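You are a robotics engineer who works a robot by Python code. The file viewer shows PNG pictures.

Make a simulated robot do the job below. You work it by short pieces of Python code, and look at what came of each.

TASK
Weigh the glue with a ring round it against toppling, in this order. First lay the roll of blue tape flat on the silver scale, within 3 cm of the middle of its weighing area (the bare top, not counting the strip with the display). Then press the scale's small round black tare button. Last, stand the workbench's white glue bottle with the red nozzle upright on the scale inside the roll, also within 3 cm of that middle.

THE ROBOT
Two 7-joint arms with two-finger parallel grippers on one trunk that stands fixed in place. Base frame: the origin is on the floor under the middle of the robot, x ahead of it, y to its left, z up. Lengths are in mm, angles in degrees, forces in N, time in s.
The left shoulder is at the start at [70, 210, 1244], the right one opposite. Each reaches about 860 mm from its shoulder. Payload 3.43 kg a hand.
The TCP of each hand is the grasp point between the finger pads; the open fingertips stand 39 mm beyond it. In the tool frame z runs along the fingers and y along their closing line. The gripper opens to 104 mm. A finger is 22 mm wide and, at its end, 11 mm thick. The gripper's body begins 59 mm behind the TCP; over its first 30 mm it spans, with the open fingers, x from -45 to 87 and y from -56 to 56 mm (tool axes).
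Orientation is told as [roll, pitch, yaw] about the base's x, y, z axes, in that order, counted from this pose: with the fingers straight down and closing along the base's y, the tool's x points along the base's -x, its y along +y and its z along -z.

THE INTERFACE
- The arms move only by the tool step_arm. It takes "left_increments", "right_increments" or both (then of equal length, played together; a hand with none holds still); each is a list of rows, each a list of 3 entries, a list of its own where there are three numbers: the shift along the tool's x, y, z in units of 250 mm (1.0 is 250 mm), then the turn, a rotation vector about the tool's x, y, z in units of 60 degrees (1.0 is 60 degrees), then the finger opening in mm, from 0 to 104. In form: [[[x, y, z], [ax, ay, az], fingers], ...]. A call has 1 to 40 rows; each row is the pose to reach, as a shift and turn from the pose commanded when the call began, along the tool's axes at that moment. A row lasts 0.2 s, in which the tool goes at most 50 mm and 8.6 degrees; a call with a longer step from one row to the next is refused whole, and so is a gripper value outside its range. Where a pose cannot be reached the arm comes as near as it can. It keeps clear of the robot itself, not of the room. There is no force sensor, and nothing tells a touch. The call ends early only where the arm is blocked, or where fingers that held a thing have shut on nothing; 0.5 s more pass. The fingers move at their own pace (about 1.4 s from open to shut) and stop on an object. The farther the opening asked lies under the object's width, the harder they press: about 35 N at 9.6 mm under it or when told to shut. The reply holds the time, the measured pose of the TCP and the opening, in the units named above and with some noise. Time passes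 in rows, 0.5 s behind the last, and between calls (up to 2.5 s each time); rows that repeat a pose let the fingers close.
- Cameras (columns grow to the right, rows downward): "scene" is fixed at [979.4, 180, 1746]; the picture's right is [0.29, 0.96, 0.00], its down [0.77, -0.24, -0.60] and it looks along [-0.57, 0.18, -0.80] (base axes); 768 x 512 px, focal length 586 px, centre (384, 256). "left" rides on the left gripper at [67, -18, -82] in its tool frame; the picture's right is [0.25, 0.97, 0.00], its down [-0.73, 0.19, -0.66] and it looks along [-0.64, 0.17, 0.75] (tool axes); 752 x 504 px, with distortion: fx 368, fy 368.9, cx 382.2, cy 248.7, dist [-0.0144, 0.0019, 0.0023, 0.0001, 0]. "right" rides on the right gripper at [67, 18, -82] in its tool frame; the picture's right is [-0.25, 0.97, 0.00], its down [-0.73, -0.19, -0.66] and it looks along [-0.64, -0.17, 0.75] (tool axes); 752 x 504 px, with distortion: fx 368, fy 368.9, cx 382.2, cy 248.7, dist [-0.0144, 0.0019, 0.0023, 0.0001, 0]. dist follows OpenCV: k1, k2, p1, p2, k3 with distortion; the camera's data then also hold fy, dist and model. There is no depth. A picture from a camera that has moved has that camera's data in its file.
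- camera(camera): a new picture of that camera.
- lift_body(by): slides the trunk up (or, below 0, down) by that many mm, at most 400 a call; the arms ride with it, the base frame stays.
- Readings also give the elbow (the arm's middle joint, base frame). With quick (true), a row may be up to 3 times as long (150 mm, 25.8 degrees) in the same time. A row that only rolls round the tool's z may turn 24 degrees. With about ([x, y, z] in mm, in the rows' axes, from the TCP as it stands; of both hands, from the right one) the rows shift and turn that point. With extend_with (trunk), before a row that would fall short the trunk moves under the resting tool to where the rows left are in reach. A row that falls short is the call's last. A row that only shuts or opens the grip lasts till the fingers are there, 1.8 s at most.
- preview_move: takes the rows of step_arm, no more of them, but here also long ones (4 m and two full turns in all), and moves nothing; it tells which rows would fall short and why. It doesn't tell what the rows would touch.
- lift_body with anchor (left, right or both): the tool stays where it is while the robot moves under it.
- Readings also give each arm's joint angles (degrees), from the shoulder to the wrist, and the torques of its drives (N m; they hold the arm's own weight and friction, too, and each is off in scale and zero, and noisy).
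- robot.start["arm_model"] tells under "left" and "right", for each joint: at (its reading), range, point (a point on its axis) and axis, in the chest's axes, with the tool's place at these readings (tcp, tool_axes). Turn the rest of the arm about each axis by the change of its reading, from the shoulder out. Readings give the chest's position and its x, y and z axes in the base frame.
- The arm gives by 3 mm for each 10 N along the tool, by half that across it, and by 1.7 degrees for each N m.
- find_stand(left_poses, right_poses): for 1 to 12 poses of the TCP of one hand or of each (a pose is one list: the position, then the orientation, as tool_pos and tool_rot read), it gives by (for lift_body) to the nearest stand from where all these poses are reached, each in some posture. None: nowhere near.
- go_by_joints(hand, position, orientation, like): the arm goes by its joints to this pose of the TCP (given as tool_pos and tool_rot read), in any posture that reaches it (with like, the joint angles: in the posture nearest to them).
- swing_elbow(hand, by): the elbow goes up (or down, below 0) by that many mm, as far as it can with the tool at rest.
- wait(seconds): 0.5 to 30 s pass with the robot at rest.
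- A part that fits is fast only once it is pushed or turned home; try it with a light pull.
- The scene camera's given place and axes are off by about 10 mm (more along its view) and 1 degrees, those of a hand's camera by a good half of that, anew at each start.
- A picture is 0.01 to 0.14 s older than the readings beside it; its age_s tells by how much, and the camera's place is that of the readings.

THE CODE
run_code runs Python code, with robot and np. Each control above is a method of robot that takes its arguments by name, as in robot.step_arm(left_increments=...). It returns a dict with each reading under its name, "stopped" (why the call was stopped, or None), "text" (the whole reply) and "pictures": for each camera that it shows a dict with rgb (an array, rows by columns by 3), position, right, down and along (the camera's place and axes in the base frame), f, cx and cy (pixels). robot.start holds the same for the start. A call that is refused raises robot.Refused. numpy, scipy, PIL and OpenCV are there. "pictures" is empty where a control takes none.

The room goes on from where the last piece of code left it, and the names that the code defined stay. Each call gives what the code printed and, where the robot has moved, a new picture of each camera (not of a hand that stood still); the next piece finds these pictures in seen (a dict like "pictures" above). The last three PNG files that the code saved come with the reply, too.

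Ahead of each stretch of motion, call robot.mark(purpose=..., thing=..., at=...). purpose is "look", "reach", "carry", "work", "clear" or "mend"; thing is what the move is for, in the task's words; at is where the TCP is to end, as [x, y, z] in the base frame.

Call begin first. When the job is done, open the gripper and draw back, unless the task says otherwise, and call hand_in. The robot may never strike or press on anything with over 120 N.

Request:
begin()

```text
The code runs in /workdir/runs/start0.
time: 0.0
left_tool_pos: [312.2, 353.5, 1218.4]
left_tool_rot: [0.0, 0.1, -0.1]
left_finger_gap: 104.2
left_joint angles: [5.5, 133.9, 18.4, 131.7, -70.6, 46.3, 145.6]
left_joint torques: [6.33, 8.52, 3.55, -4.63, 0.06, 0.01, -0.03]
left_elbow: [72.6, 462.2, 1499.6]
right_tool_pos: [437.5, 86.8, 1249.5]
right_tool_rot: [0.1, 0.0, 0.1]
right_finger_gap: 104.2
right_joint angles: [137.2, -9.7, -100.8, 76.3, -83.9, 49.1, 174.1]
right_joint torques: [14.97, 6.2, 4.23, -6.5, 0.09, 0.03, -0.04]
right_elbow: [307.3, -119.7, 1492.2]
trunk travel left (down, up): [-739.0, 201.0]
chest position: [10.1, -4.2, 1245.4]
chest axes: [[1.0, 0.0, -0.008], [0.0, 1.0, 0.0032], [0.008, -0.0032, 1.0]]
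at 0 s; pictures: scene, right, left
```

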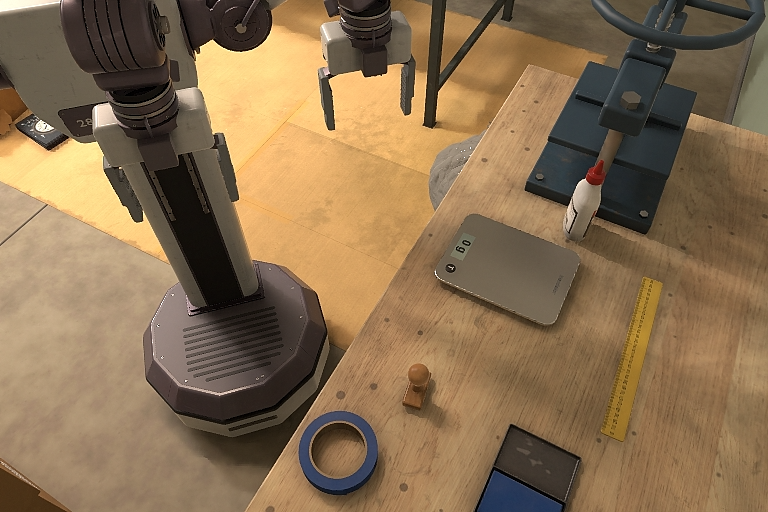

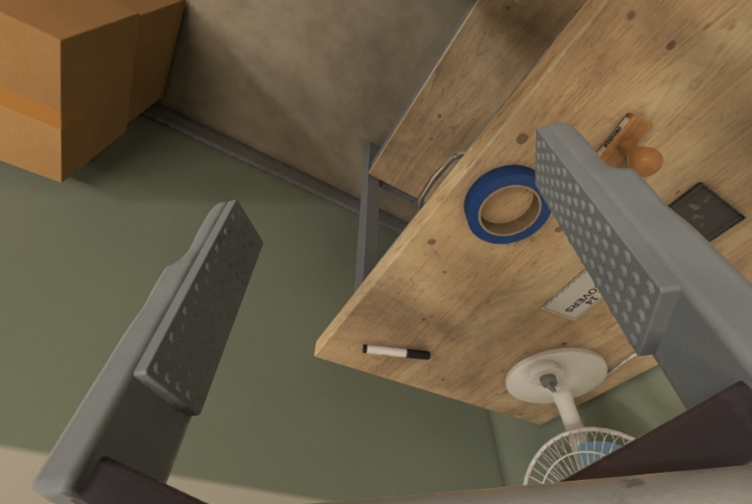

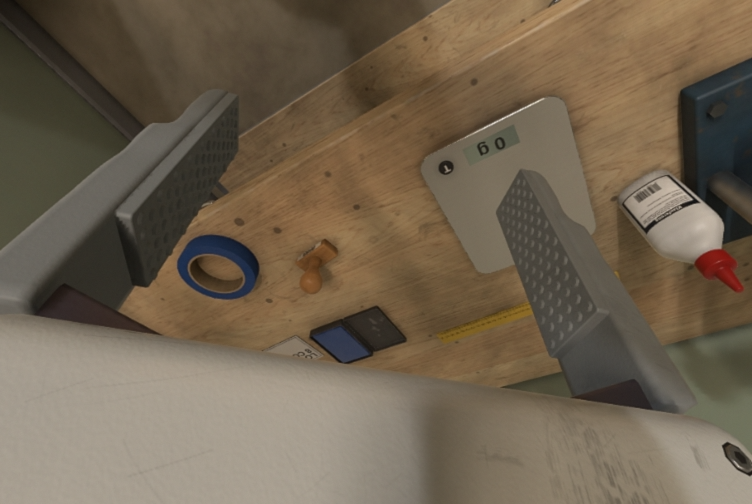

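```python
import numpy as np, cv2
from PIL import Image
S=robot.start
print(S.keys())
for k,p in S['pictures'].items():
    print(k,{a:(b if a!='rgb' else b.shape) for a,b in p.items()})
print(S['arm_model'])
def crop(p,x0,y0,x1,y1,s,name):
    im=p['rgb'] if isinstance(p,dict) else p
    c=cv2.resize(np.ascontiguousarray(im[y0:y1,x0:x1]),None,fx=s,fy=s,interpolation=cv2.INTER_CUBIC)
    Image.fromarray(c).save(name)
P0=S['pictures']
crop(P0['scene'],420,140,660,340,5,'a.png')
crop(P0['left'],400,70,752,320,3.5,'b.png')
crop(P0['scene'],280,350,460,512,6,'c.png')
```

```text
dict_keys(['stopped', 'text', 'time', 'left_tool_pos', 'left_tool_rot', 'left_finger_gap', 'left_joint angles', 'left_joint torques', 'left_elbow', 'right_tool_pos', 'right_tool_rot', 'right_finger_gap', 'right_joint angles', 'right_joint torques', 'right_elbow', 'trunk travel left (down, up)', 'chest position', 'chest axes', 'pictures', 'arm_model'])
scene {'position': array([ 979.4,  180. , 1746. ]), 'right': array([0.2944, 0.9557, 0.    ]), 'down': array([ 0.768 , -0.2366, -0.5951]), 'along': array([-0.5687,  0.1752, -0.8036]), 'f': 586.4, 'cx': 384.0, 'cy': 256.0, 'age_s': 0.091, 'rgb': (512, 768, 3)}
right {'position': array([ 371.2,  103.1, 1332.2]), 'right': array([0.2507, 0.9681, 0.0011]), 'down': array([ 0.7292, -0.1896,  0.6575]), 'along': array([ 0.6368, -0.1641, -0.7534]), 'f': 368.0, 'cx': 382.2, 'cy': 248.7, 'fy': 368.9, 'dist': array([-0.0144,  0.0019,  0.0023,  0.0001,  0.    ]), 'model': 'radial', 'age_s': 0.093, 'rgb': (504, 752, 3)}
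left {'position': array([ 244.9,  335.9, 1301.2]), 'right': array([-0.2524,  0.9676,  0.0021]), 'down': array([0.7303, 0.1891, 0.6564]), 'along': array([ 0.6348,  0.1673, -0.7544]), 'f': 368.0, 'cx': 382.2, 'cy': 248.7, 'fy': 368.9, 'dist': array([-0.0144,  0.0019,  0.0023,  0.0001,  0.    ]), 'model': 'radial', 'age_s': 0.105, 'rgb': (504, 752, 3)}
{'left': {'at': [5.45, 133.9, 18.43, 131.75, -70.56, 46.3, 145.6], 'range': [[-66.0, 170.0], [-23.0, 147.0], [-147.0, 147.0], [2.0, 144.0], [-84.0, 84.0], [-115.0, 115.0], [-172.0, 172.0]], 'point': [[60.1, 142.8, -0.5], [60.1, 213.5, -0.7], [52.5, 290.5, 72.6], [62.6, 463.6, 253.3], [243.4, 331.8, 227.3], [289.3, 362.4, 175.5], [290.2, 362.1, 120.5]], 'axis': [[0.0, -1.0, 0.0032], [0.9947, 0.0003, 0.103], [0.0714, -0.7228, -0.6874], [0.3849, 0.6558, -0.6495], [-0.5595, -0.3939, -0.7292], [-0.5641, 0.8256, -0.0132], [-0.015, 0.0057, 0.9999]], 'slides': [False, False, False, False, False, False, False], 'tcp': [292.3, 361.3, -23.9], 'tool_axes': [[-0.9999, 0.0008, -0.015], [0.0009, 1.0, -0.0056], [0.015, -0.0057, -0.9999]]}, 'right': {'at': [137.18, -9.7, -100.78, 76.28, -83.91, 49.12, 174.07], 'range': [[-66.0, 170.0], [-23.0, 147.0], [-147.0, 147.0], [2.0, 144.0], [-84.0, 84.0], [-115.0, 115.0], [-172.0, 172.0]], 'point': [[60.1, -134.8, 0.4], [60.1, -205.5, 0.7], [130.8, -187.3, 78.2], [296.7, -115.5, 251.5], [357.0, 101.4, 258.7], [414.7, 95.2, 210.1], [415.6, 94.9, 155.1]], 'axis': [[0.0, -1.0, 0.0032], [0.7389, -0.0022, -0.6738], [0.6642, 0.1709, 0.7278], [-0.7471, 0.1864, 0.638], [0.6389, -0.0634, 0.7667], [0.103, 0.9947, -0.0036], [0.0159, -0.0052, -0.9999]], 'slides': [False, False, False, False, False, False, False], 'tcp': [417.9, 94.2, 10.6], 'tool_axes': [[-0.9999, -0.0003, -0.0159], [-0.0003, 1.0, -0.0052], [0.0159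, -0.0052, -0.9999]]}}
at 0 s; pictures: a.png, b.png, c.png
```

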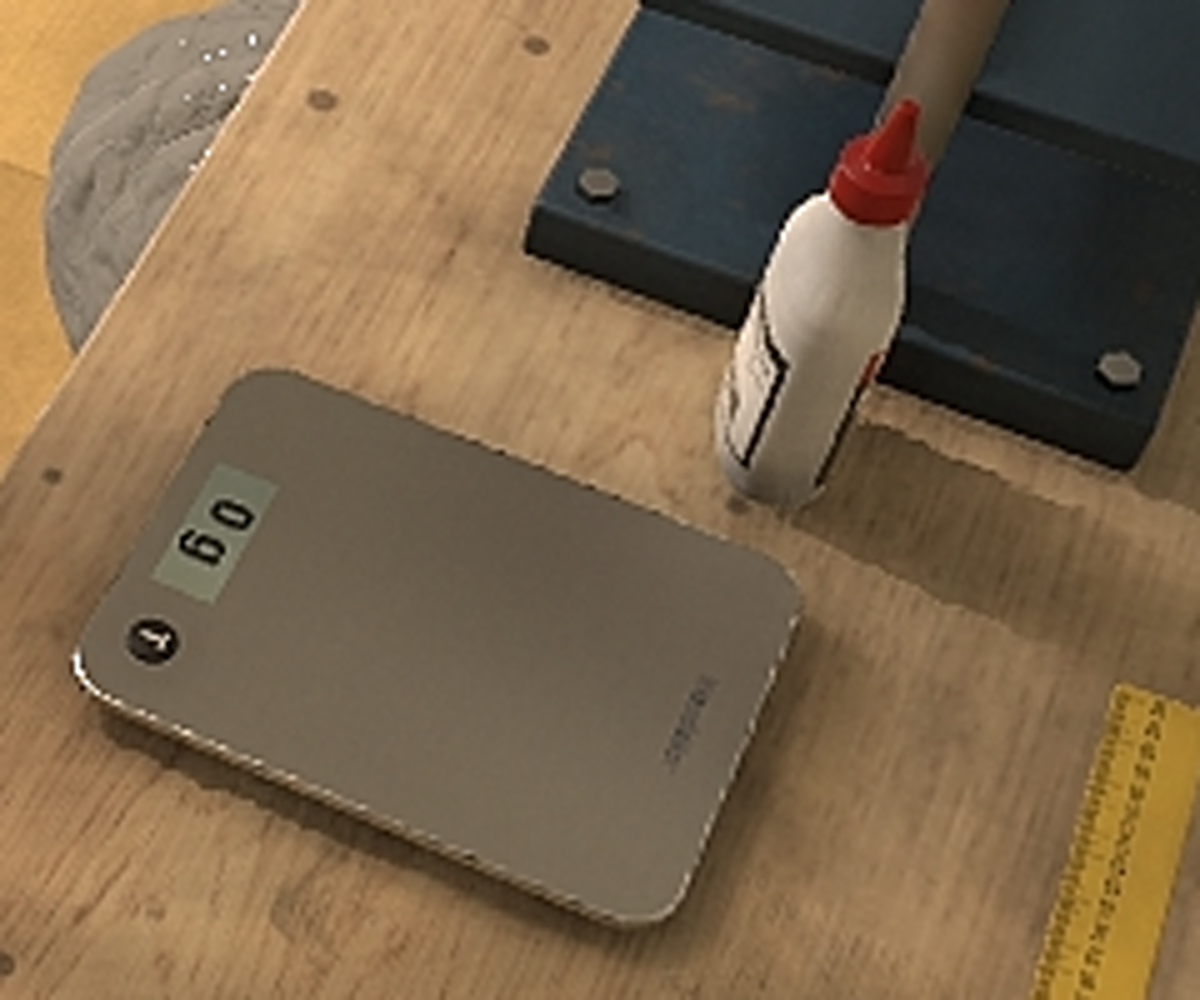

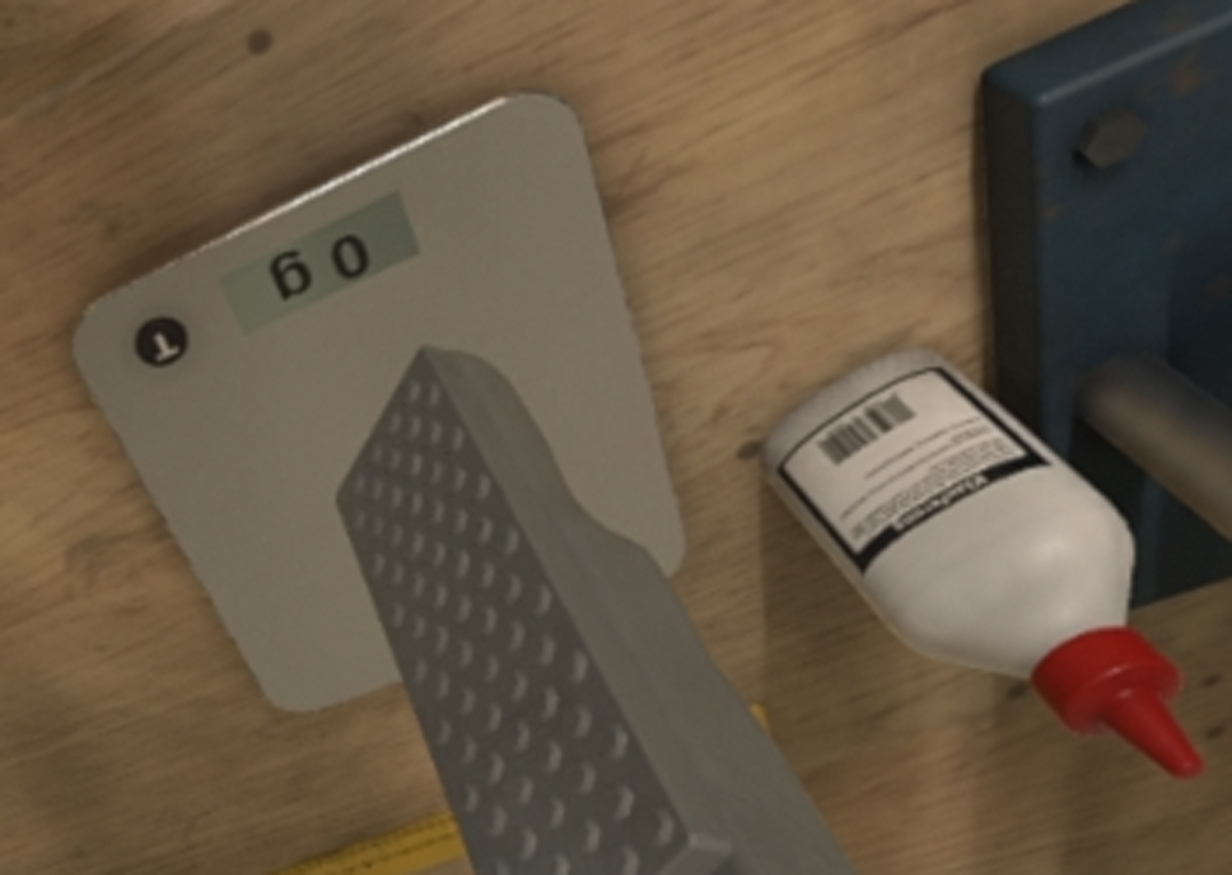

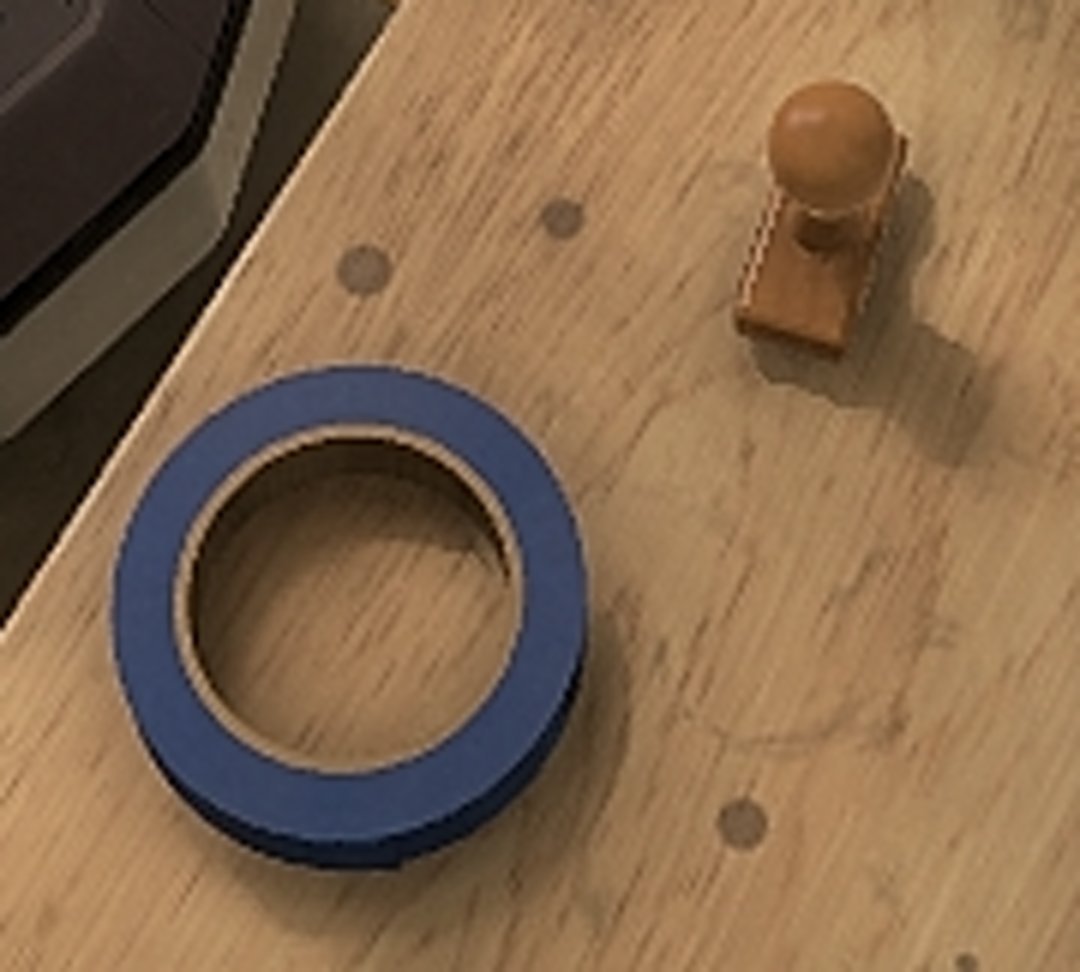

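```python
from scipy.spatial.transform import Rotation as Rot
from scipy.optimize import least_squares
def ray(p,u,v):
    if 'dist' in p:
        K=np.array([[p['f'],0,p['cx']],[0,p['fy'],p['cy']],[0,0,1]])
        n=cv2.undistortPoints(np.array([[[u,v]]],float),K,np.array(p['dist']))[0,0]
    else: n=[(u-p['cx'])/p['f'],(v-p['cy'])/p['f']]
    d=n[0]*np.array(p['right'])+n[1]*np.array(p['down'])+np.array(p['along'])
    return np.array(p['position'],float),d/np.linalg.norm(d)
def proj(p,X):
    X=np.atleast_2d(np.array(X,float))-p['position']
    c=np.stack([X@p['right'],X@p['down'],X@p['along']],1)
    if 'dist' in p:
        K=np.array([[p['f'],0,p['cx']],[0,p['fy'],p['cy']],[0,0,1]])
        return cv2.projectPoints(c,np.zeros(3),np.zeros(3),K,np.array(p['dist']))[0][:,0]
    return np.stack([c[:,0]/c[:,2]*p['f']+p['cx'],c[:,1]/c[:,2]*p['f']+p['cy']],1)
def tri(obs):
    A=np.zeros((3,3));b=np.zeros(3);R=[]
    for p,u,v in obs:
        o,d=ray(p,u,v);M=np.eye(3)-np.outer(d,d);A+=M;b+=M@o;R.append((o,M))
    X=np.linalg.solve(A,b)
    return X.round(1),[round(float(np.linalg.norm(M@(X-o))),1) for o,M in R]
def onz(p,u,v,z):
    o,d=ray(p,u,v);return o+d*(z-o[2])/d[2]
sc,L0,R0=P0['scene'],P0['left'],P0['right']
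print('button',tri([(sc,420+153/5-.4,140+641/5-.4),(L0,400+161/3.5-.36,70+341/3.5-.36)]))
print('nozzle',tri([(sc,420+908/5-.4,140+103/5-.4),(L0,400+1190/3.5-.36,70+768/3.5-.36)]))
print('knot',tri([(sc,420+52/5-.4,140+476/5-.4),(L0,400+259/3.5-.36,70+42/3.5-.36)]))
print('knot bottle',tri([(sc,420+737/5-.4,140+506/5-.4),(L0,400+749/3.5-.36,70+450/3.5-.36)]))
print('bolt',tri([(sc,420+598/5-.4,140+182/5-.4),(L0,400+1114/3.5-.36,70+139/3.5-.36)]))
crop(L0,150,170,400,330,5,'a.png')
crop(R0,400,70,700,290,4,'b.png')
crop(sc,0,0,768,512,2,'c.png')
```

```text
button (array([438.1, 468.6, 896.6]), [1.2, 1.2])
nozzle (array([ 409.2,  734. , 1060.4]), [2.4, 2.4])
knot (array([341.4, 467.2, 875.6]), [0.8, 0.8])
knot bottle (array([431.7, 710. , 879. ]), [2.1, 2.1])
bolt (array([291.5, 713.2, 914.2]), [2.7, 2.7])
at 0 s; pictures: a.png, b.png, c.png
```

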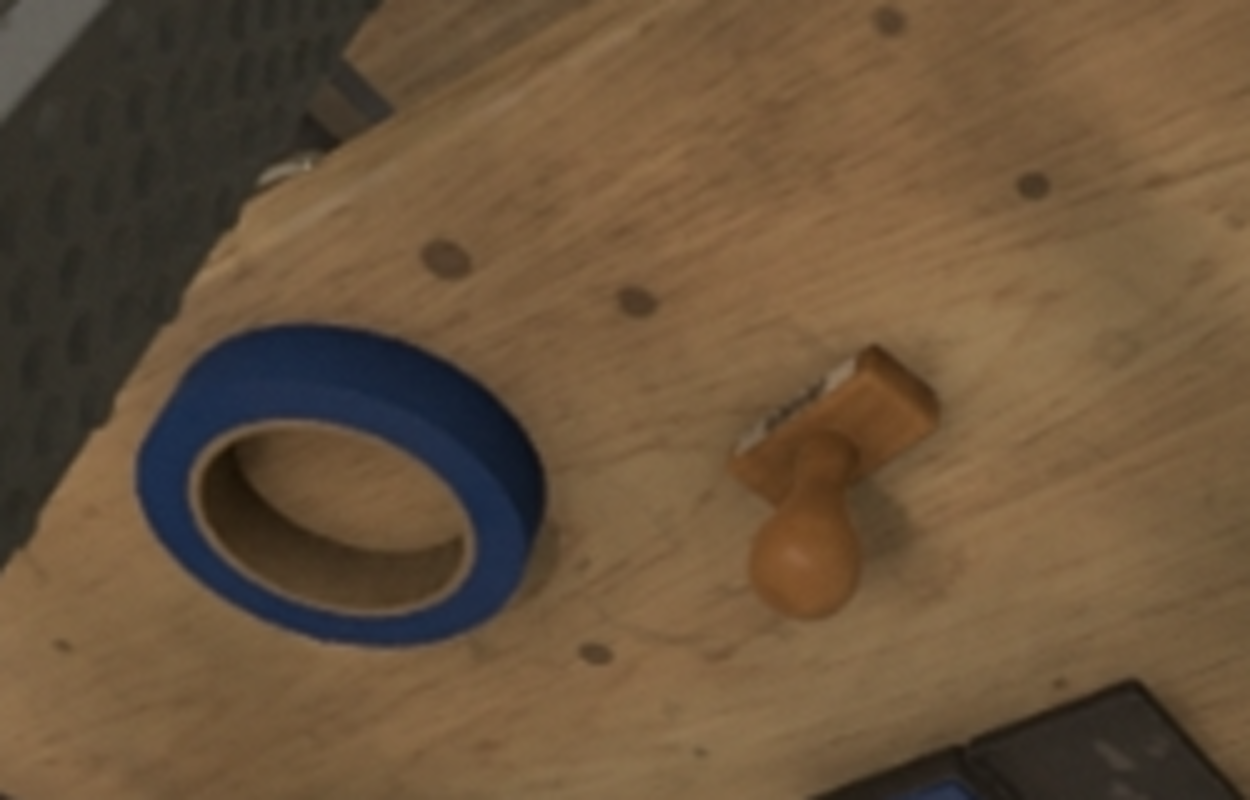

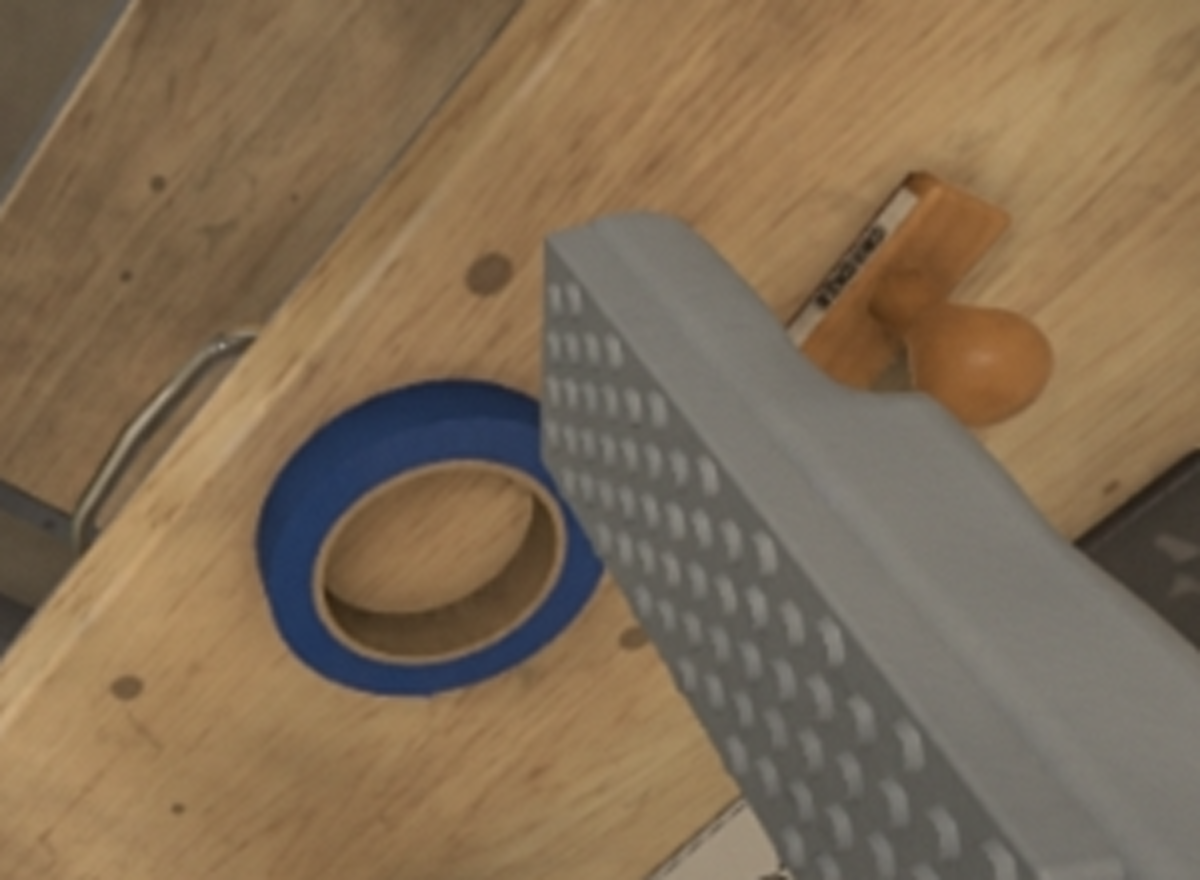

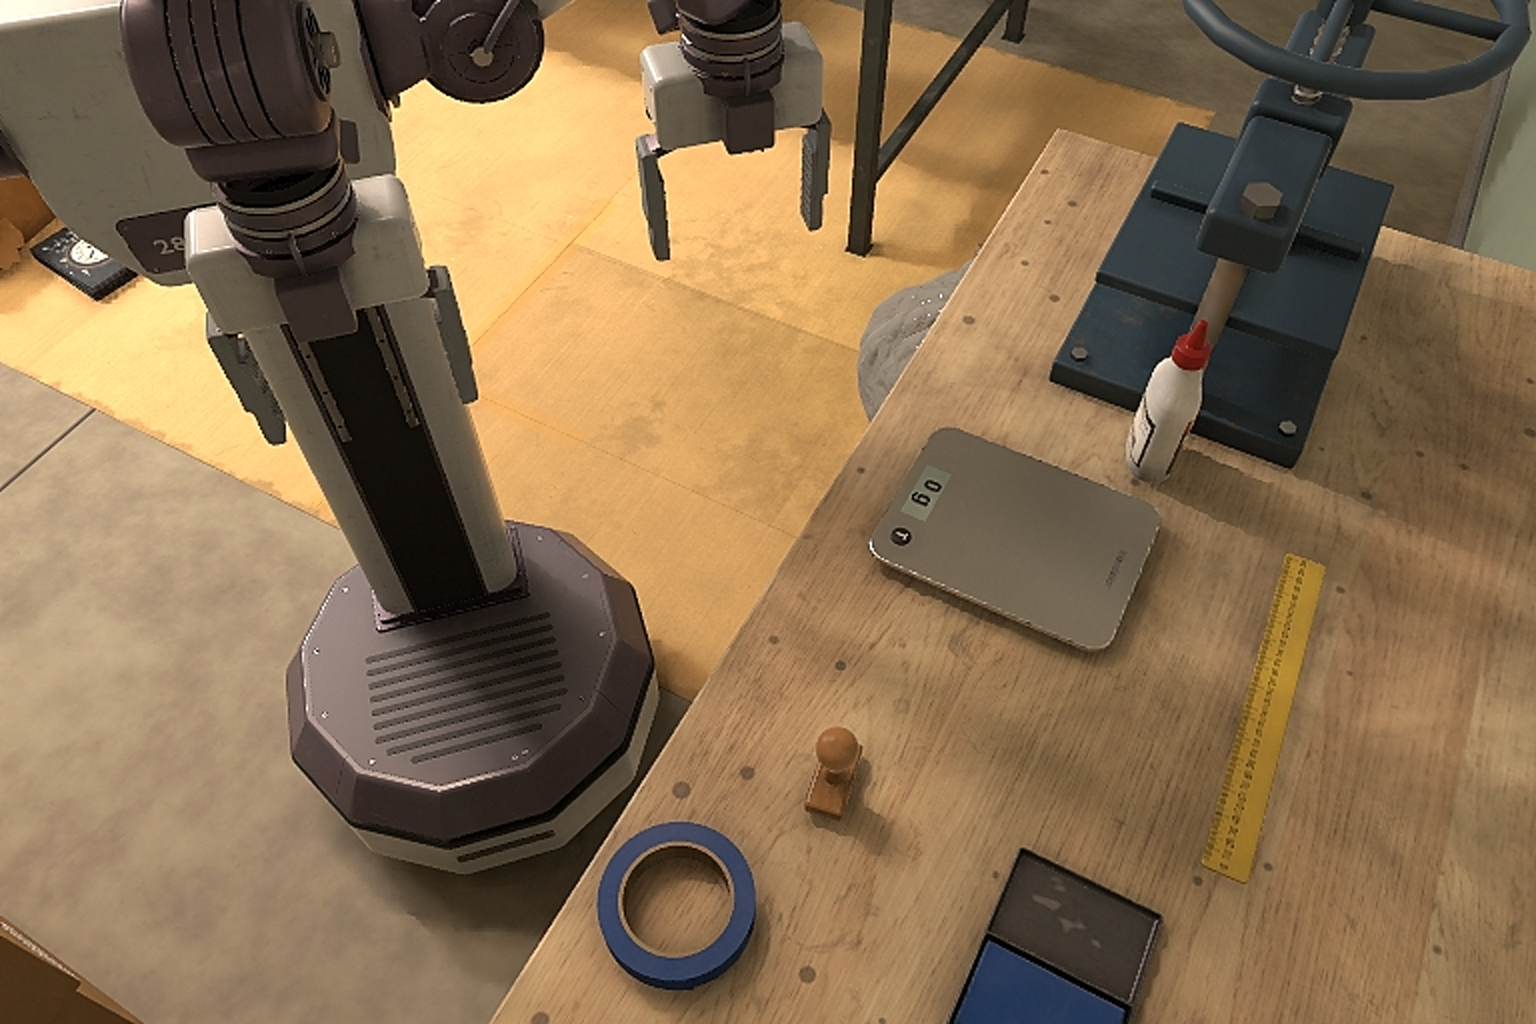

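```python
def blob(p,u,v,r=5):
    g=p['rgb'].astype(float).sum(2)
    for _ in range(3):
        x0,y0=int(round(u)),int(round(v))
        ys,xs=np.mgrid[max(0,y0-r):min(g.shape[0],y0+r+1),max(0,x0-r):min(g.shape[1],x0+r+1)]
        w=g[ys,xs]; bg=np.percentile(w,75); lo=np.percentile(w,3)
        m=np.clip((bg-w)/(bg-lo)-0.35,0,0.4)
        u,v=(m*xs).sum()/m.sum(),(m*ys).sum()/m.sum()
    return u,v
feat={
'K1':[('s',340.3,394.6,7),('l',238.8,221.6,7),('r',521.9,138.1,8)],
'K2':[('s',373.1,385.9,6),('l',276.8,230,6)],
'K3':[('s',403.4,486.9,7),('l',268.6,300.4,5)],
'K4':[('s',419.8,332.3,5),('l',356,206.8,5),('r',671,45,6)],
'K5':[('s',386.3,319.3,5),('l',327.2,173.6,5),('r',631,15,6)],
'K6':[('s',269.8,509,0),('r',431.1,241.4,6)],
'K7':[('s',430,234.8,4),('l',473.6,81.6,5)],
'K8':[('s',567,240.8,0),('l',613.6,198.2,0)],
}
cams={'s':sc,'l':L0,'r':R0}
OBS=[]
for k,o in feat.items():
    oo=[]
    for c,u,v,r in o:
        if r: u,v=blob(cams[c],u,v,r)
        oo.append((cams[c],u,v)); OBS.append((k,c,cams[c],u,v))
    print(k,[(round(a[1],1),round(a[2],1)) for a in oo],tri(oo))
OBS+=[('button','s',sc,450.2,267.8),('button','l',L0,445.6,167.1),('nozzle','s',sc,601.2,160.4),('nozzle','l',L0,739.0,288.5),('bolt','s',sc,539.2,176),('bolt','l',L0,717.9,109.4)]
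crop(sc,90,110,260,240,7,'a.png')
crop(sc,300,40,430,140,8,'b.png')
```

```text
K1 [(np.float64(340.6), np.float64(394.6)), (np.float64(238.9), np.float64(221.5)), (np.float64(521.9), np.float64(138.1))] (array([605.6, 222.8, 884.1]), [1.5, 7.8, 6.8])
K2 [(np.float64(373.0), np.float64(386.1)), (np.float64(276.8), np.float64(230.0))] (array([604.5, 274.4, 878.7]), [2.8, 2.8])
K3 [(np.float64(403.2), np.float64(486.8)), (np.float64(268.7), np.float64(300.4))] (array([764.4, 271.8, 879. ]), [2.9, 2.9])
K4 [(np.float64(420.0), np.float64(332.2)), (np.float64(356.3), np.float64(206.7)), (np.float64(670.7), np.float64(44.9))] (array([536.8, 379.4, 885. ]), [1.9, 6.6, 6.9])
K5 [(np.float64(386.3), np.float64(319.6)), (np.float64(327.4), np.float64(173.8)), (np.float64(630.5), np.float64(14.8))] (array([496.4, 332.9, 884. ]), [1.9, 6.4, 6.4])
K6 [(269.8, 509), (np.float64(431.3), np.float64(241.5))] (array([743.5,  87.5, 897. ]), [2.0, 2.0])
K7 [(np.float64(430.0), np.float64(234.8)), (np.float64(473.6), np.float64(81.5))] (array([341.3, 467.2, 875.3]), [0.8, 0.8])
K8 [(567, 240.8), (613.6, 198.2)] (array([431.7, 709.9, 879. ]), [2.1, 2.1])
at 0 s; pictures: a.png, b.png
```

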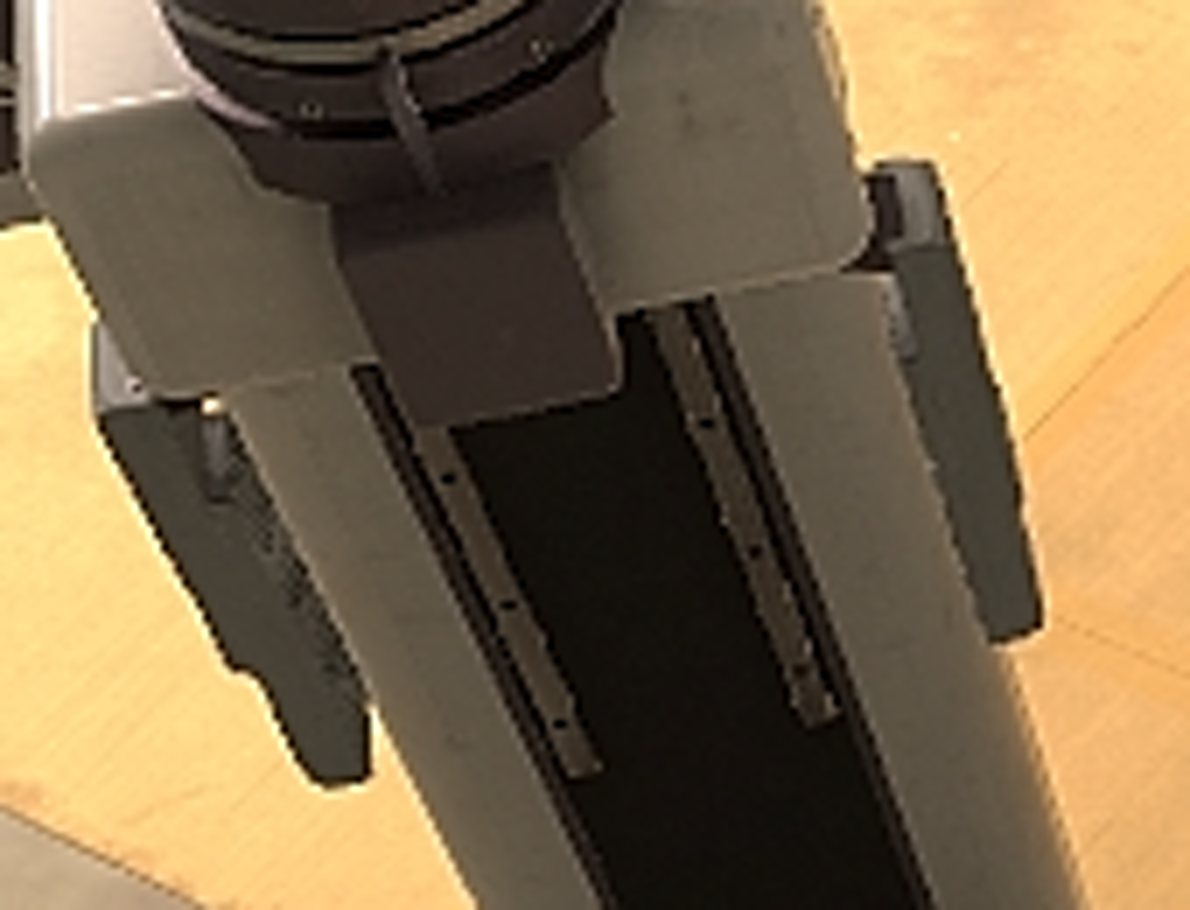

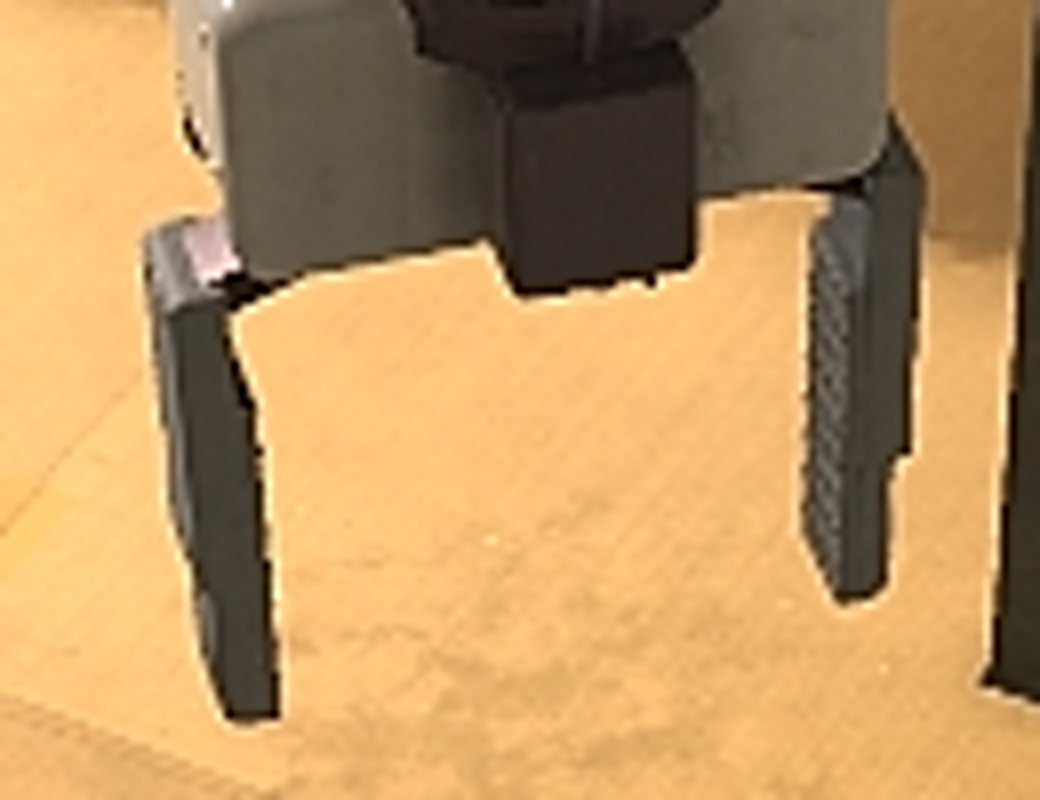

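```python
R_DOWN=np.diag([-1.,1,-1])
def Rtool(rpy): return Rot.from_euler('xyz',rpy,degrees=True).as_matrix()@R_DOWN
def rpy_of(R): return Rot.from_matrix(R@R_DOWN.T).as_euler('xyz',degrees=True)
def pose(st,h): return np.array(st[h+'_tool_pos'],float),Rtool(st[h+'_tool_rot'])
def cropm(p,x0,y0,x1,y1,s,name,pts=(),lines=()):
    c=cv2.resize(np.ascontiguousarray(p['rgb'][y0:y1,x0:x1]),None,fx=s,fy=s,interpolation=cv2.INTER_CUBIC)
    f=lambda q:(int(round((q[0]-x0+.5)*s-.5)),int(round((q[1]-y0+.5)*s-.5)))
    for q in pts: cv2.circle(c,f(q),3,(0,255,0),-1)
    for l in lines: cv2.polylines(c,[np.array([f(q) for q in l],np.int32)],False,(0,255,0),1)
    if name: Image.fromarray(c).save(name)
    return c
ims=[]
for h,p in(('left',L0),('right',R0)):
    t,R=pose(S,h)
    tips=np.array([[sx*11,sy*52.1,39] for sx in(-1,1) for sy in(-1,1)])@R.T+t
    print(h,proj(p,tips).round(1).tolist(),proj(sc,tips).round(1).tolist())
    cropm(p,130,70,630,330,3,h+'.png',proj(p,tips))
```

```text
left [[238.0, 169.2], [495.8, 225.8], [238.6, 112.0], [521.7, 181.2]] [[330.7, 121.0], [399.1, 107.3], [327.1, 111.5], [394.6, 98.1]]
right [[269.1, 222.9], [528.8, 165.9], [243.2, 177.8], [528.7, 107.9]] [[139.2, 210.7], [225.9, 191.7], [138.2, 197.7], [223.4, 179.4]]
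at 0 s; pictures: left.png, right.png
```

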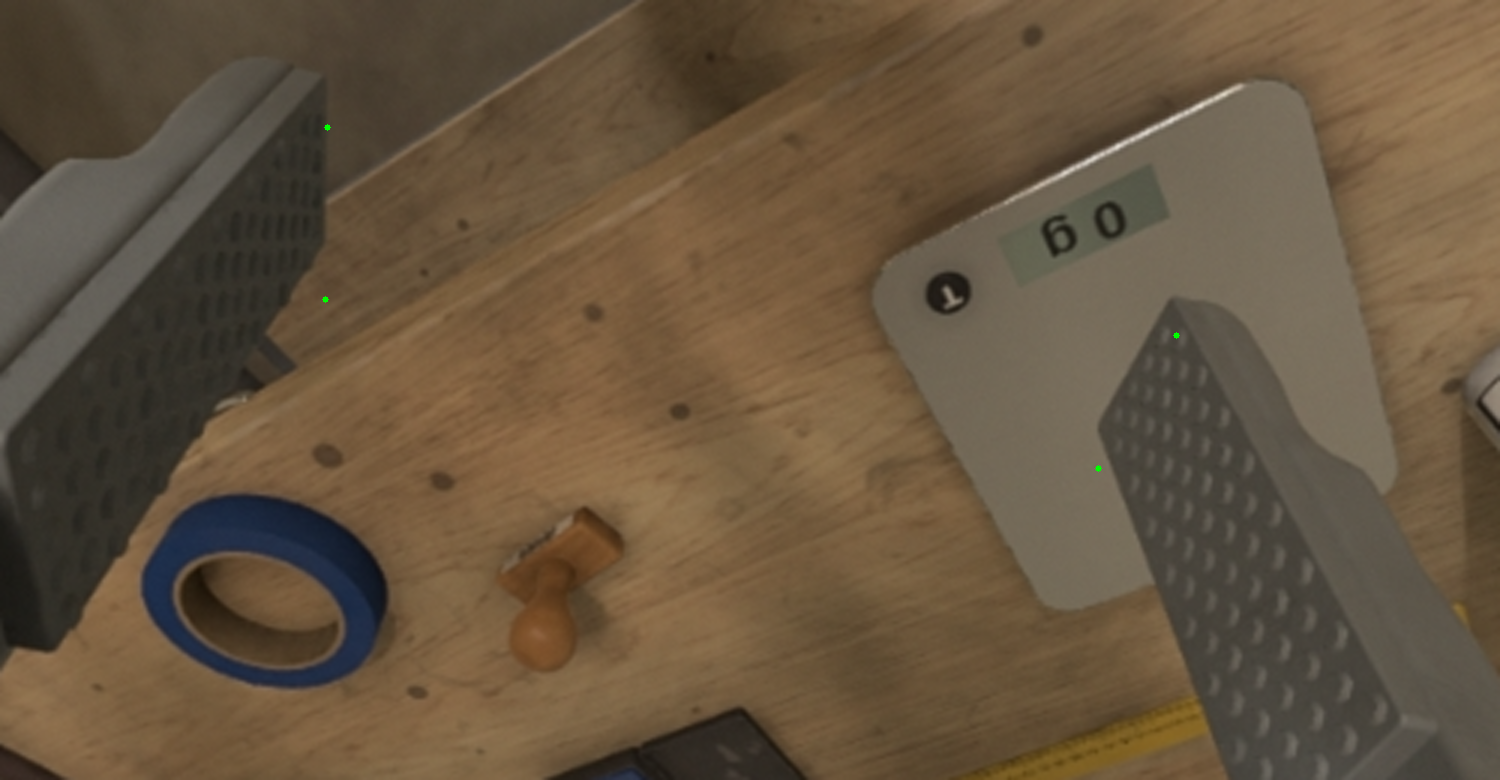

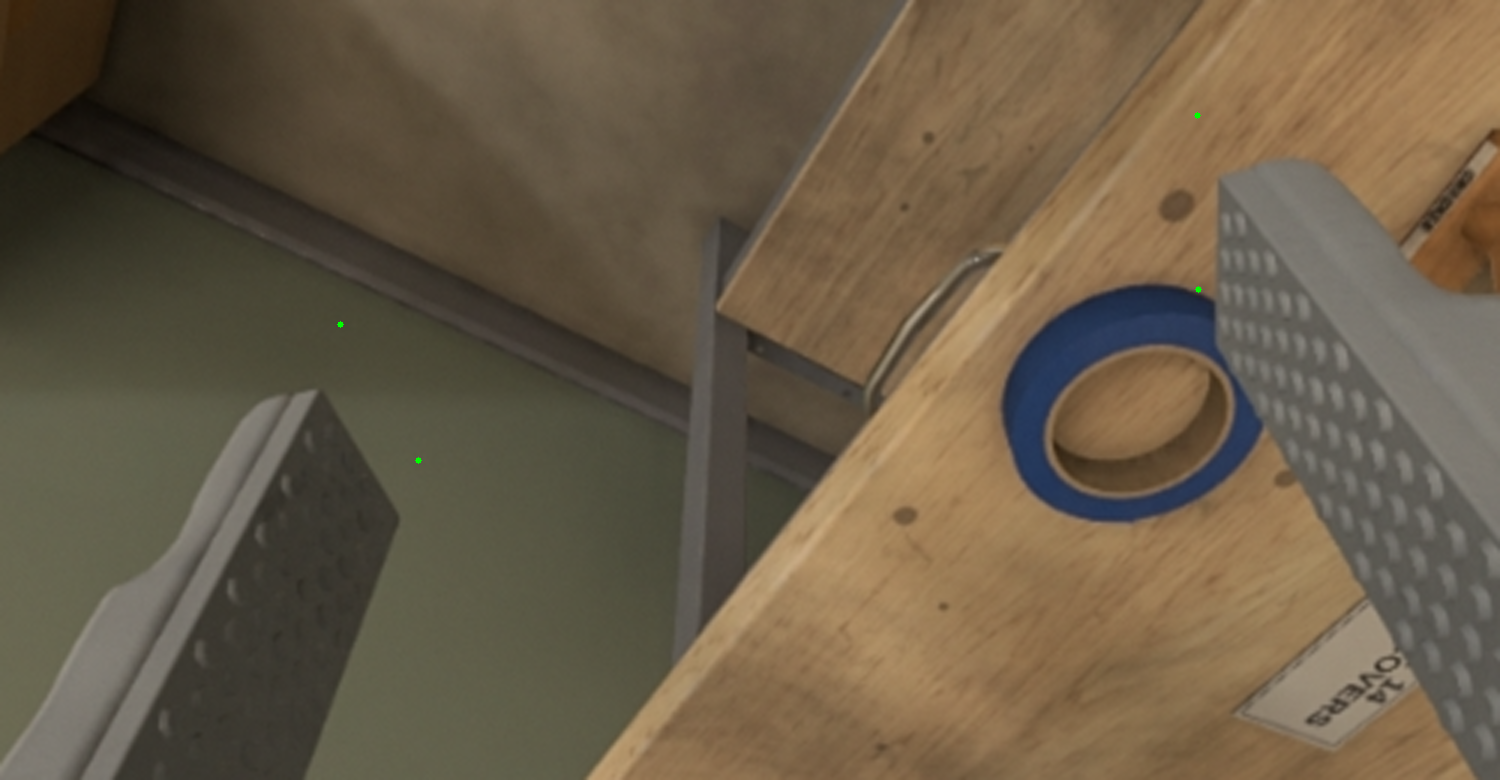

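```python
def tag(p,st,h):
    p=dict(p); p['cam']=h
    if h!='scene': p['tool']=pose(st,h); p['gap']=st[h+'_finger_gap']
    return p
sc=tag(sc,S,'scene');L0=tag(L0,S,'left');R0=tag(R0,S,'right')
cams={'s':sc,'l':L0,'r':R0}
OB=[(k,cams[c],u,v) for k,c,_,u,v in OBS]
# tips: (picture, hand pose, gap, sx, sy, u, v)
TIP=[]
pl,pr=pose(S,'left'),pose(S,'right')
for sx,sy,u,v in[(-1,-1,238.3,150.7),(-1,1,495.7,212.3),(1,-1,238,94.7),(1,1,520.7,169)]: TIP.append((L0,pl,104.1,sx,sy,u,v))
for sx,sy,u,v in[(-1,-1,263,242.3),(-1,1,535.4,183.4),(1,-1,236,199.7),(1,1,536.1,129.1)]: TIP.append((R0,pr,104.1,sx,sy,u,v))
TIP+=[(sc,pl,104.1,-1,-1,334.7,129.3),(sc,pl,104.1,-1,1,404.3,115.1),(sc,pr,104.1,-1,-1,142.1,220.9),(sc,pr,104.1,-1,1,231,201.6)]
CI={'scene':0,'left':1,'right':2}
def corr(p,c=None):
    c=CAL if c is None else c
    d=c[CI[p['cam']]*6:CI[p['cam']]*6+6]
    A=np.stack([p['right'],p['down'],p['along']],1)
    q=dict(p); q['position']=p['position']+A@d[:3]
    B=A@Rot.from_rotvec(np.radians(d[3:])).as_matrix()
    q['right'],q['down'],q['along']=B.T
    return q
def BA(verbose=True):
    global CAL,PT,ZT
    names=sorted({o[0] for o in OB})
    X0=[]
    for n in names:
        oo=[(p,u,v) for k,p,u,v in OB if k==n]
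        X0.append(tri(oo)[0] if len(oo)>1 else onz(*oo[0],878))
    x0=np.r_[np.zeros(18),878,10.5,np.ravel(X0)]
    def res(x,parts=False):
        c=x[:18];X=dict(zip(names,x[20:].reshape(-1,3)));r=[];cache={}
        def cc(p):
            if id(p) not in cache: cache[id(p)]=corr(p,c)
            return cache[id(p)]
        for k,p,u,v in OB: r+=list((proj(cc(p),X[k])[0]-[u,v])/(0.5 if p['cam']=='scene' else 0.8))
        for p,(t,R),g,sx,sy,u,v in TIP: r+=list((proj(cc(p),t+R@[sx*x[19],sy*g/2,39])[0]-[u,v])/(1.0 if p['cam']=='scene' else 1.5))
        if parts: return np.array(r).reshape(-1,2)
        for n in names:
            if n[0]=='K': r.append((X[n][2]-x[18])/0.3)
        r+=list(c/np.array([8,8,14,.8,.8,.8]+[4,4,6,.5,.5,.5]*2)); r.append((x[19]-10.7)/.5)
        return np.array(r)
    s=least_squares(res,x0)
    CAL=s.x[:18];ZT=s.x[18];PT=dict(zip(names,s.x[20:].reshape(-1,3)))
    cov=np.linalg.inv(s.jac.T@s.jac);sd=np.sqrt(np.diag(cov))
    print('cost',s.cost,'ZT',ZT,'+-',sd[18],'hw',s.x[19]);print(CAL.reshape(3,6).round(2))
    if verbose:
        for i,n in enumerate(names): print(n,PT[n].round(1),sd[20+3*i:23+3*i].round(1))
    rr=res(s.x,True)
    for o,r in zip([(o[0],o[1]['cam']) for o in OB]+[('tip',t[0]['cam']) for t in TIP],rr):
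        if np.linalg.norm(r)>2: print('big',o,r.round(1))
BA()
```

```text
cost 10.038750624557402 ZT 900.4125393753573 +- 2.299652461342108 hw 10.45499441778818
[[ -5.31 -11.06   7.69   0.14  -0.12   0.02]
 [  1.44   5.41  -0.31  -0.17  -0.38  -0.52]
 [  0.06  -7.88   6.56   0.25   0.06   0.17]]
K1 [595.4 221.1 900.4] [1.7 1.3 2.3]
K2 [596.8 272.8 900.4] [1.8 1.5 2.3]
K3 [752.9 270.4 900.4] [2.2 1.8 2.3]
K4 [528.8 372.9 900.4] [1.5 1.6 2.3]
K5 [489.7 327.5 900.4] [1.4 1.4 2.3]
K6 [727.3  87.6 900.4] [2.3 1.5 2.3]
K7 [341.4 457.9 900.4] [1.4 1.6 2.3]
K8 [427.8 693.2 900.4] [1.7 3.  2.3]
bolt [293.  694.7 936.1] [1.7 3.1 2.8]
button [434.1 460.2 919.3] [1.4 1.7 2.4]
nozzle [ 405.   718.7 1073.1] [1.5 2.4 1.8]
at 0 s; pictures: none, as the robot has not moved
```

```python
def C(x0,y0,s,pts): return [(x0+(a+.5)/s-.5,y0+(b+.5)/s-.5) for a,b in pts]
cs,cl,cr=corr(sc),corr(L0),corr(R0)
# outer edge of the core on top (boundary blue / card)
core_s=C(280,350,6,[(355,424),(524,595),(340,773),(174,605),(230,475),(477,478),(470,722),(222,724)])
core_l=C(150,170,5,[(290,420),(189,487),(476,545),(375,615),(400,446),(240,571)])
core_r=C(400,70,4,[(470,459),(565,535),(410,664),(314,585)])
out_s=C(280,350,6,[(360,364),(587,600),(112,610),(340,841),(190,432),(520,432)])
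def fitc(sets,z=None):
    def res(x):
        r=[]
        for p,pts in sets:
            for u,v in pts: r.append(np.linalg.norm(onz(p,u,v,x[3] if z is None else z)[:2]-x[:2])-x[2])
        return r
    p,pts=sets[0]; c0=np.mean([onz(p,u,v,925 if z is None else z)[:2] for u,v in pts],0)
    s=least_squares(res,[*c0,40,925]); return s.x.round(1),np.round(s.fun,1)
print(fitc([(cs,core_s),(cl,core_l),(cr,core_r)]))
print(fitc([(cs,out_s)],925))
zs=918
for n,q in dict(e1a=(330,383),e1b=(760,553),e2a=(797,630),e2b=(690,890),e3a=(600,912),e3b=(105,697),e4a=(85,635),e4b=(222,395),d1=(217,463),d2=(279,486),d3=(213,604),d4=(151,579)).items():
    print(n,onz(cs,*C(420,140,5,[q])[0],zs).round(1))
for n,q in dict(e1a=(585,135),e1b=(682,530),e2b=(330,707),e3a=(262,688),e3b=(80,370),e4a=(105,294),e4b=(500,99),d1=(400,191),d2=(420,253),d3=(245,335),d4=(219,274)).items():
    print(n,onz(cl,*C(400,70,3.5,[q])[0],zs).round(1))
for a,b in[((217,463),(400,191)),((279,486),(420,253)),((213,604),(245,335)),((151,579),(219,274))]:
    print(tri([(cs,*C(420,140,5,[a])[0]),(cl,*C(400,70,3.5,[b])[0])]))
```

```text
(array([682.8, 196.3,  40.8, 924.3]), array([ 0.2, -0.2, -0.1,  0.4,  0.6, -0.8,  0.3,  0.1, -0.7, -0.3,  0.3,
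       -0. ,  0.6,  0.1,  0.1, -0.1,  0.1, -0.5]))
(array([682.8, 196.1,  55.6, 925. ]), array([ 0.3,  0.1, -0.3,  0.2,  0.2, -0.4]))
e1a [342.6 565.5 918. ]
e1b [460.8 680.  918. ]
e2a [494.9 676.3 918. ]
e2b [578.4 592.4 918. ]
e3a [577.3 560.7 918. ]
e3b [450.5 436.6 918. ]
e4a [423.9 439.  918. ]
e4b [336.2 525.1 918. ]
d1 [365.8 511.3 918. ]
d2 [382.4 528.7 918. ]
d3 [424.6 486.5 918. ]
d4 [408.  469.6 918. ]
e1a [336.7 558.2 918. ]
e1b [457. 677. 918.]
e2b [576.7 591.6 918. ]
e3a [574.1 559.5 918. ]
e3b [452.1 438.1 918. ]
e4a [423.4 436.9 918. ]
e4b [333.9 528.1 918. ]
d1 [367. 513. 918.]
d2 [383.7 528.9 918. ]
d3 [425.2 486.9 918. ]
d4 [407.2 470.  918. ]
(array([366.5, 511.6, 919.3]), [0.8, 0.8])
(array([383.3, 528.2, 919.3]), [0.0, 0.0])
(array([424.9, 486.4, 918.6]), [0.2, 0.2])
(array([407.5, 470. , 917.3]), [0.2, 0.2])
at 0 s; pictures: none, as the robot has not moved
```

```python
def uv(X): return np.array([(X[0]+X[1])/2**.5,(X[1]-X[0])/2**.5,X[2]]).round(1)
def xy(u,v,z): return np.array([(u-v)/2**.5,(u+v)/2**.5,z])
for n,q,z in[('nl',(1051,381),900),('nr',(1294,467),900),('fl',(1178,123),930),('fr',(1393,184),930),('b1',(1079,353),936),('b2',(1288,427),936)]:
    X=onz(cs,*C(0,0,2,[q])[0],z);print(n,X.round(1),uv(X))
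X=onz(cl,722,184,930);print('col',X,uv(X))
def above(p,u,v,xy_):
    o,d=ray(p,u,v);t=((np.array(xy_)-o[:2])@d[:2])/(d[:2]@d[:2]);return (o+t*d).round(1)
for z in range(1050,1350,25):
    print(z,'nut',uv(onz(cs,631,98,z)),'screw',uv(onz(cs,653,46,z)),'barL',uv(onz(cs,603,104,z)),'barR',uv(onz(cs,644,119,z)),'wheel',uv(onz(cs,596,0,z)),uv(onz(cs,680,43,z)),uv(onz(cs,759,10,z)))
print('bottle',uv(PT['nozzle']))
crop(L0,600,150,752,310,7,'a.png')
crop(sc,550,150,620,250,10,'b.png')
```

```text
nl [290.2 674.4 900. ] [682.1 271.7 900. ]
nr [455.4 842.5 900. ] [917.8 273.7 900. ]
fl [-11.9 970.7 930. ] [677.9 694.8 930. ]
fr [ 156.6 1140.8  930. ] [917.4 695.9 930. ]
b1 [293.5 694.7 936. ] [698.7 283.7 936. ]
b2 [434.5 834.7 936. ] [897.5 283.  936. ]
col [363.47605001 777.54932146 930.        ] [806.8 292.8 930. ]
1050 nut [ 798.2  436.9 1050. ] screw [ 797.2  621.2 1050. ] barL [ 757.1  395.9 1050. ] barR [ 833.2  389.1 1050. ] wheel [ 648.1  736.3 1050. ] [ 843.2  657.1 1050. ] [ 968.6  860.  1050. ]
1075 nut [ 798.6  401.3 1075. ] screw [ 797.6  578.9 1075. ] barL [ 759.   361.7 1075. ] barR [ 832.3  355.2 1075. ] wheel [ 653.9  689.9 1075. ] [ 841.9  613.5 1075. ] [ 962.9  809.2 1075. ]
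1100 nut [ 799.   365.7 1100. ] screw [ 798.   536.7 1100. ] barL [ 760.8  327.6 1100. ] barR [ 831.5  321.3 1100. ] wheel [ 659.6  643.5 1100. ] [ 840.7  570.  1100. ] [ 957.2  758.4 1100. ]
1125 nut [ 799.4  330.  1125. ] screw [ 798.4  494.4 1125. ] barL [ 762.7  293.4 1125. ] barR [ 830.6  287.4 1125. ] wheel [ 665.4  597.1 1125. ] [ 839.5  526.4 1125. ] [ 951.4  707.5 1125. ]
1150 nut [ 799.8  294.4 1150. ] screw [ 798.9  452.2 1150. ] barL [ 764.5  259.2 1150. ] barR [ 829.7  253.4 1150. ] wheel [ 671.2  550.7 1150. ] [ 838.2  482.9 1150. ] [ 945.7  656.7 1150. ]
1175 nut [ 800.1  258.7 1175. ] screw [ 799.3  409.9 1175. ] barL [ 766.4  225.1 1175. ] barR [ 828.8  219.5 1175. ] wheel [ 676.9  504.3 1175. ] [ 837.   439.4 1175. ] [ 940.   605.9 1175. ]
1200 nut [ 800.5  223.1 1200. ] screw [ 799.7  367.7 1200. ] barL [ 768.2  190.9 1200. ] barR [ 828.   185.6 1200. ] wheel [ 682.7  457.9 1200. ] [ 835.8  395.8 1200. ] [ 934.2  555.1 1200. ]
1225 nut [ 800.9  187.5 1225. ] screw [ 800.1  325.4 1225. ] barL [ 770.1  156.7 1225. ] barR [ 827.1  151.7 1225. ] wheel [ 688.5  411.6 1225. ] [ 834.5  352.3 1225. ] [ 928.5  504.2 1225. ]
1250 nut [ 801.3  151.8 1250. ] screw [ 800.5  283.1 1250. ] barL [ 772.   122.6 1250. ] barR [ 826.2  117.7 1250. ] wheel [ 694.3  365.2 1250. ] [ 833.3  308.7 1250. ] [ 922.7  453.4 1250. ]
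1275 nut [ 801.7  116.2 1275. ] screw [ 800.9  240.9 1275. ] barL [ 773.8   88.4 1275. ] barR [ 825.3   83.8 1275. ] wheel [ 700.   318.8 1275. ] [ 832.1  265.2 1275. ] [ 917.   402.6 1275. ]
1300 nut [ 802.    80.5 1300. ] screw [ 801.4  198.6 1300. ] barL [ 775.7   54.2 1300. ] barR [ 824.5   49.9 1300. ] wheel [ 705.8  272.4 1300. ] [ 830.8  221.7 1300. ] [ 911.3  351.7 1300. ]
1325 nut [ 802.4   44.9 1325. ] screw [ 801.8  156.4 1325. ] barL [ 777.5   20.1 1325. ] barR [ 823.6   16.  1325. ] wheel [ 711.6  226.  1325. ] [ 829.6  178.1 1325. ] [ 905.5  300.9 1325. ]
bottle [ 794.6  221.8 1073.1]
at 0 s; pictures: a.png, b.png
```

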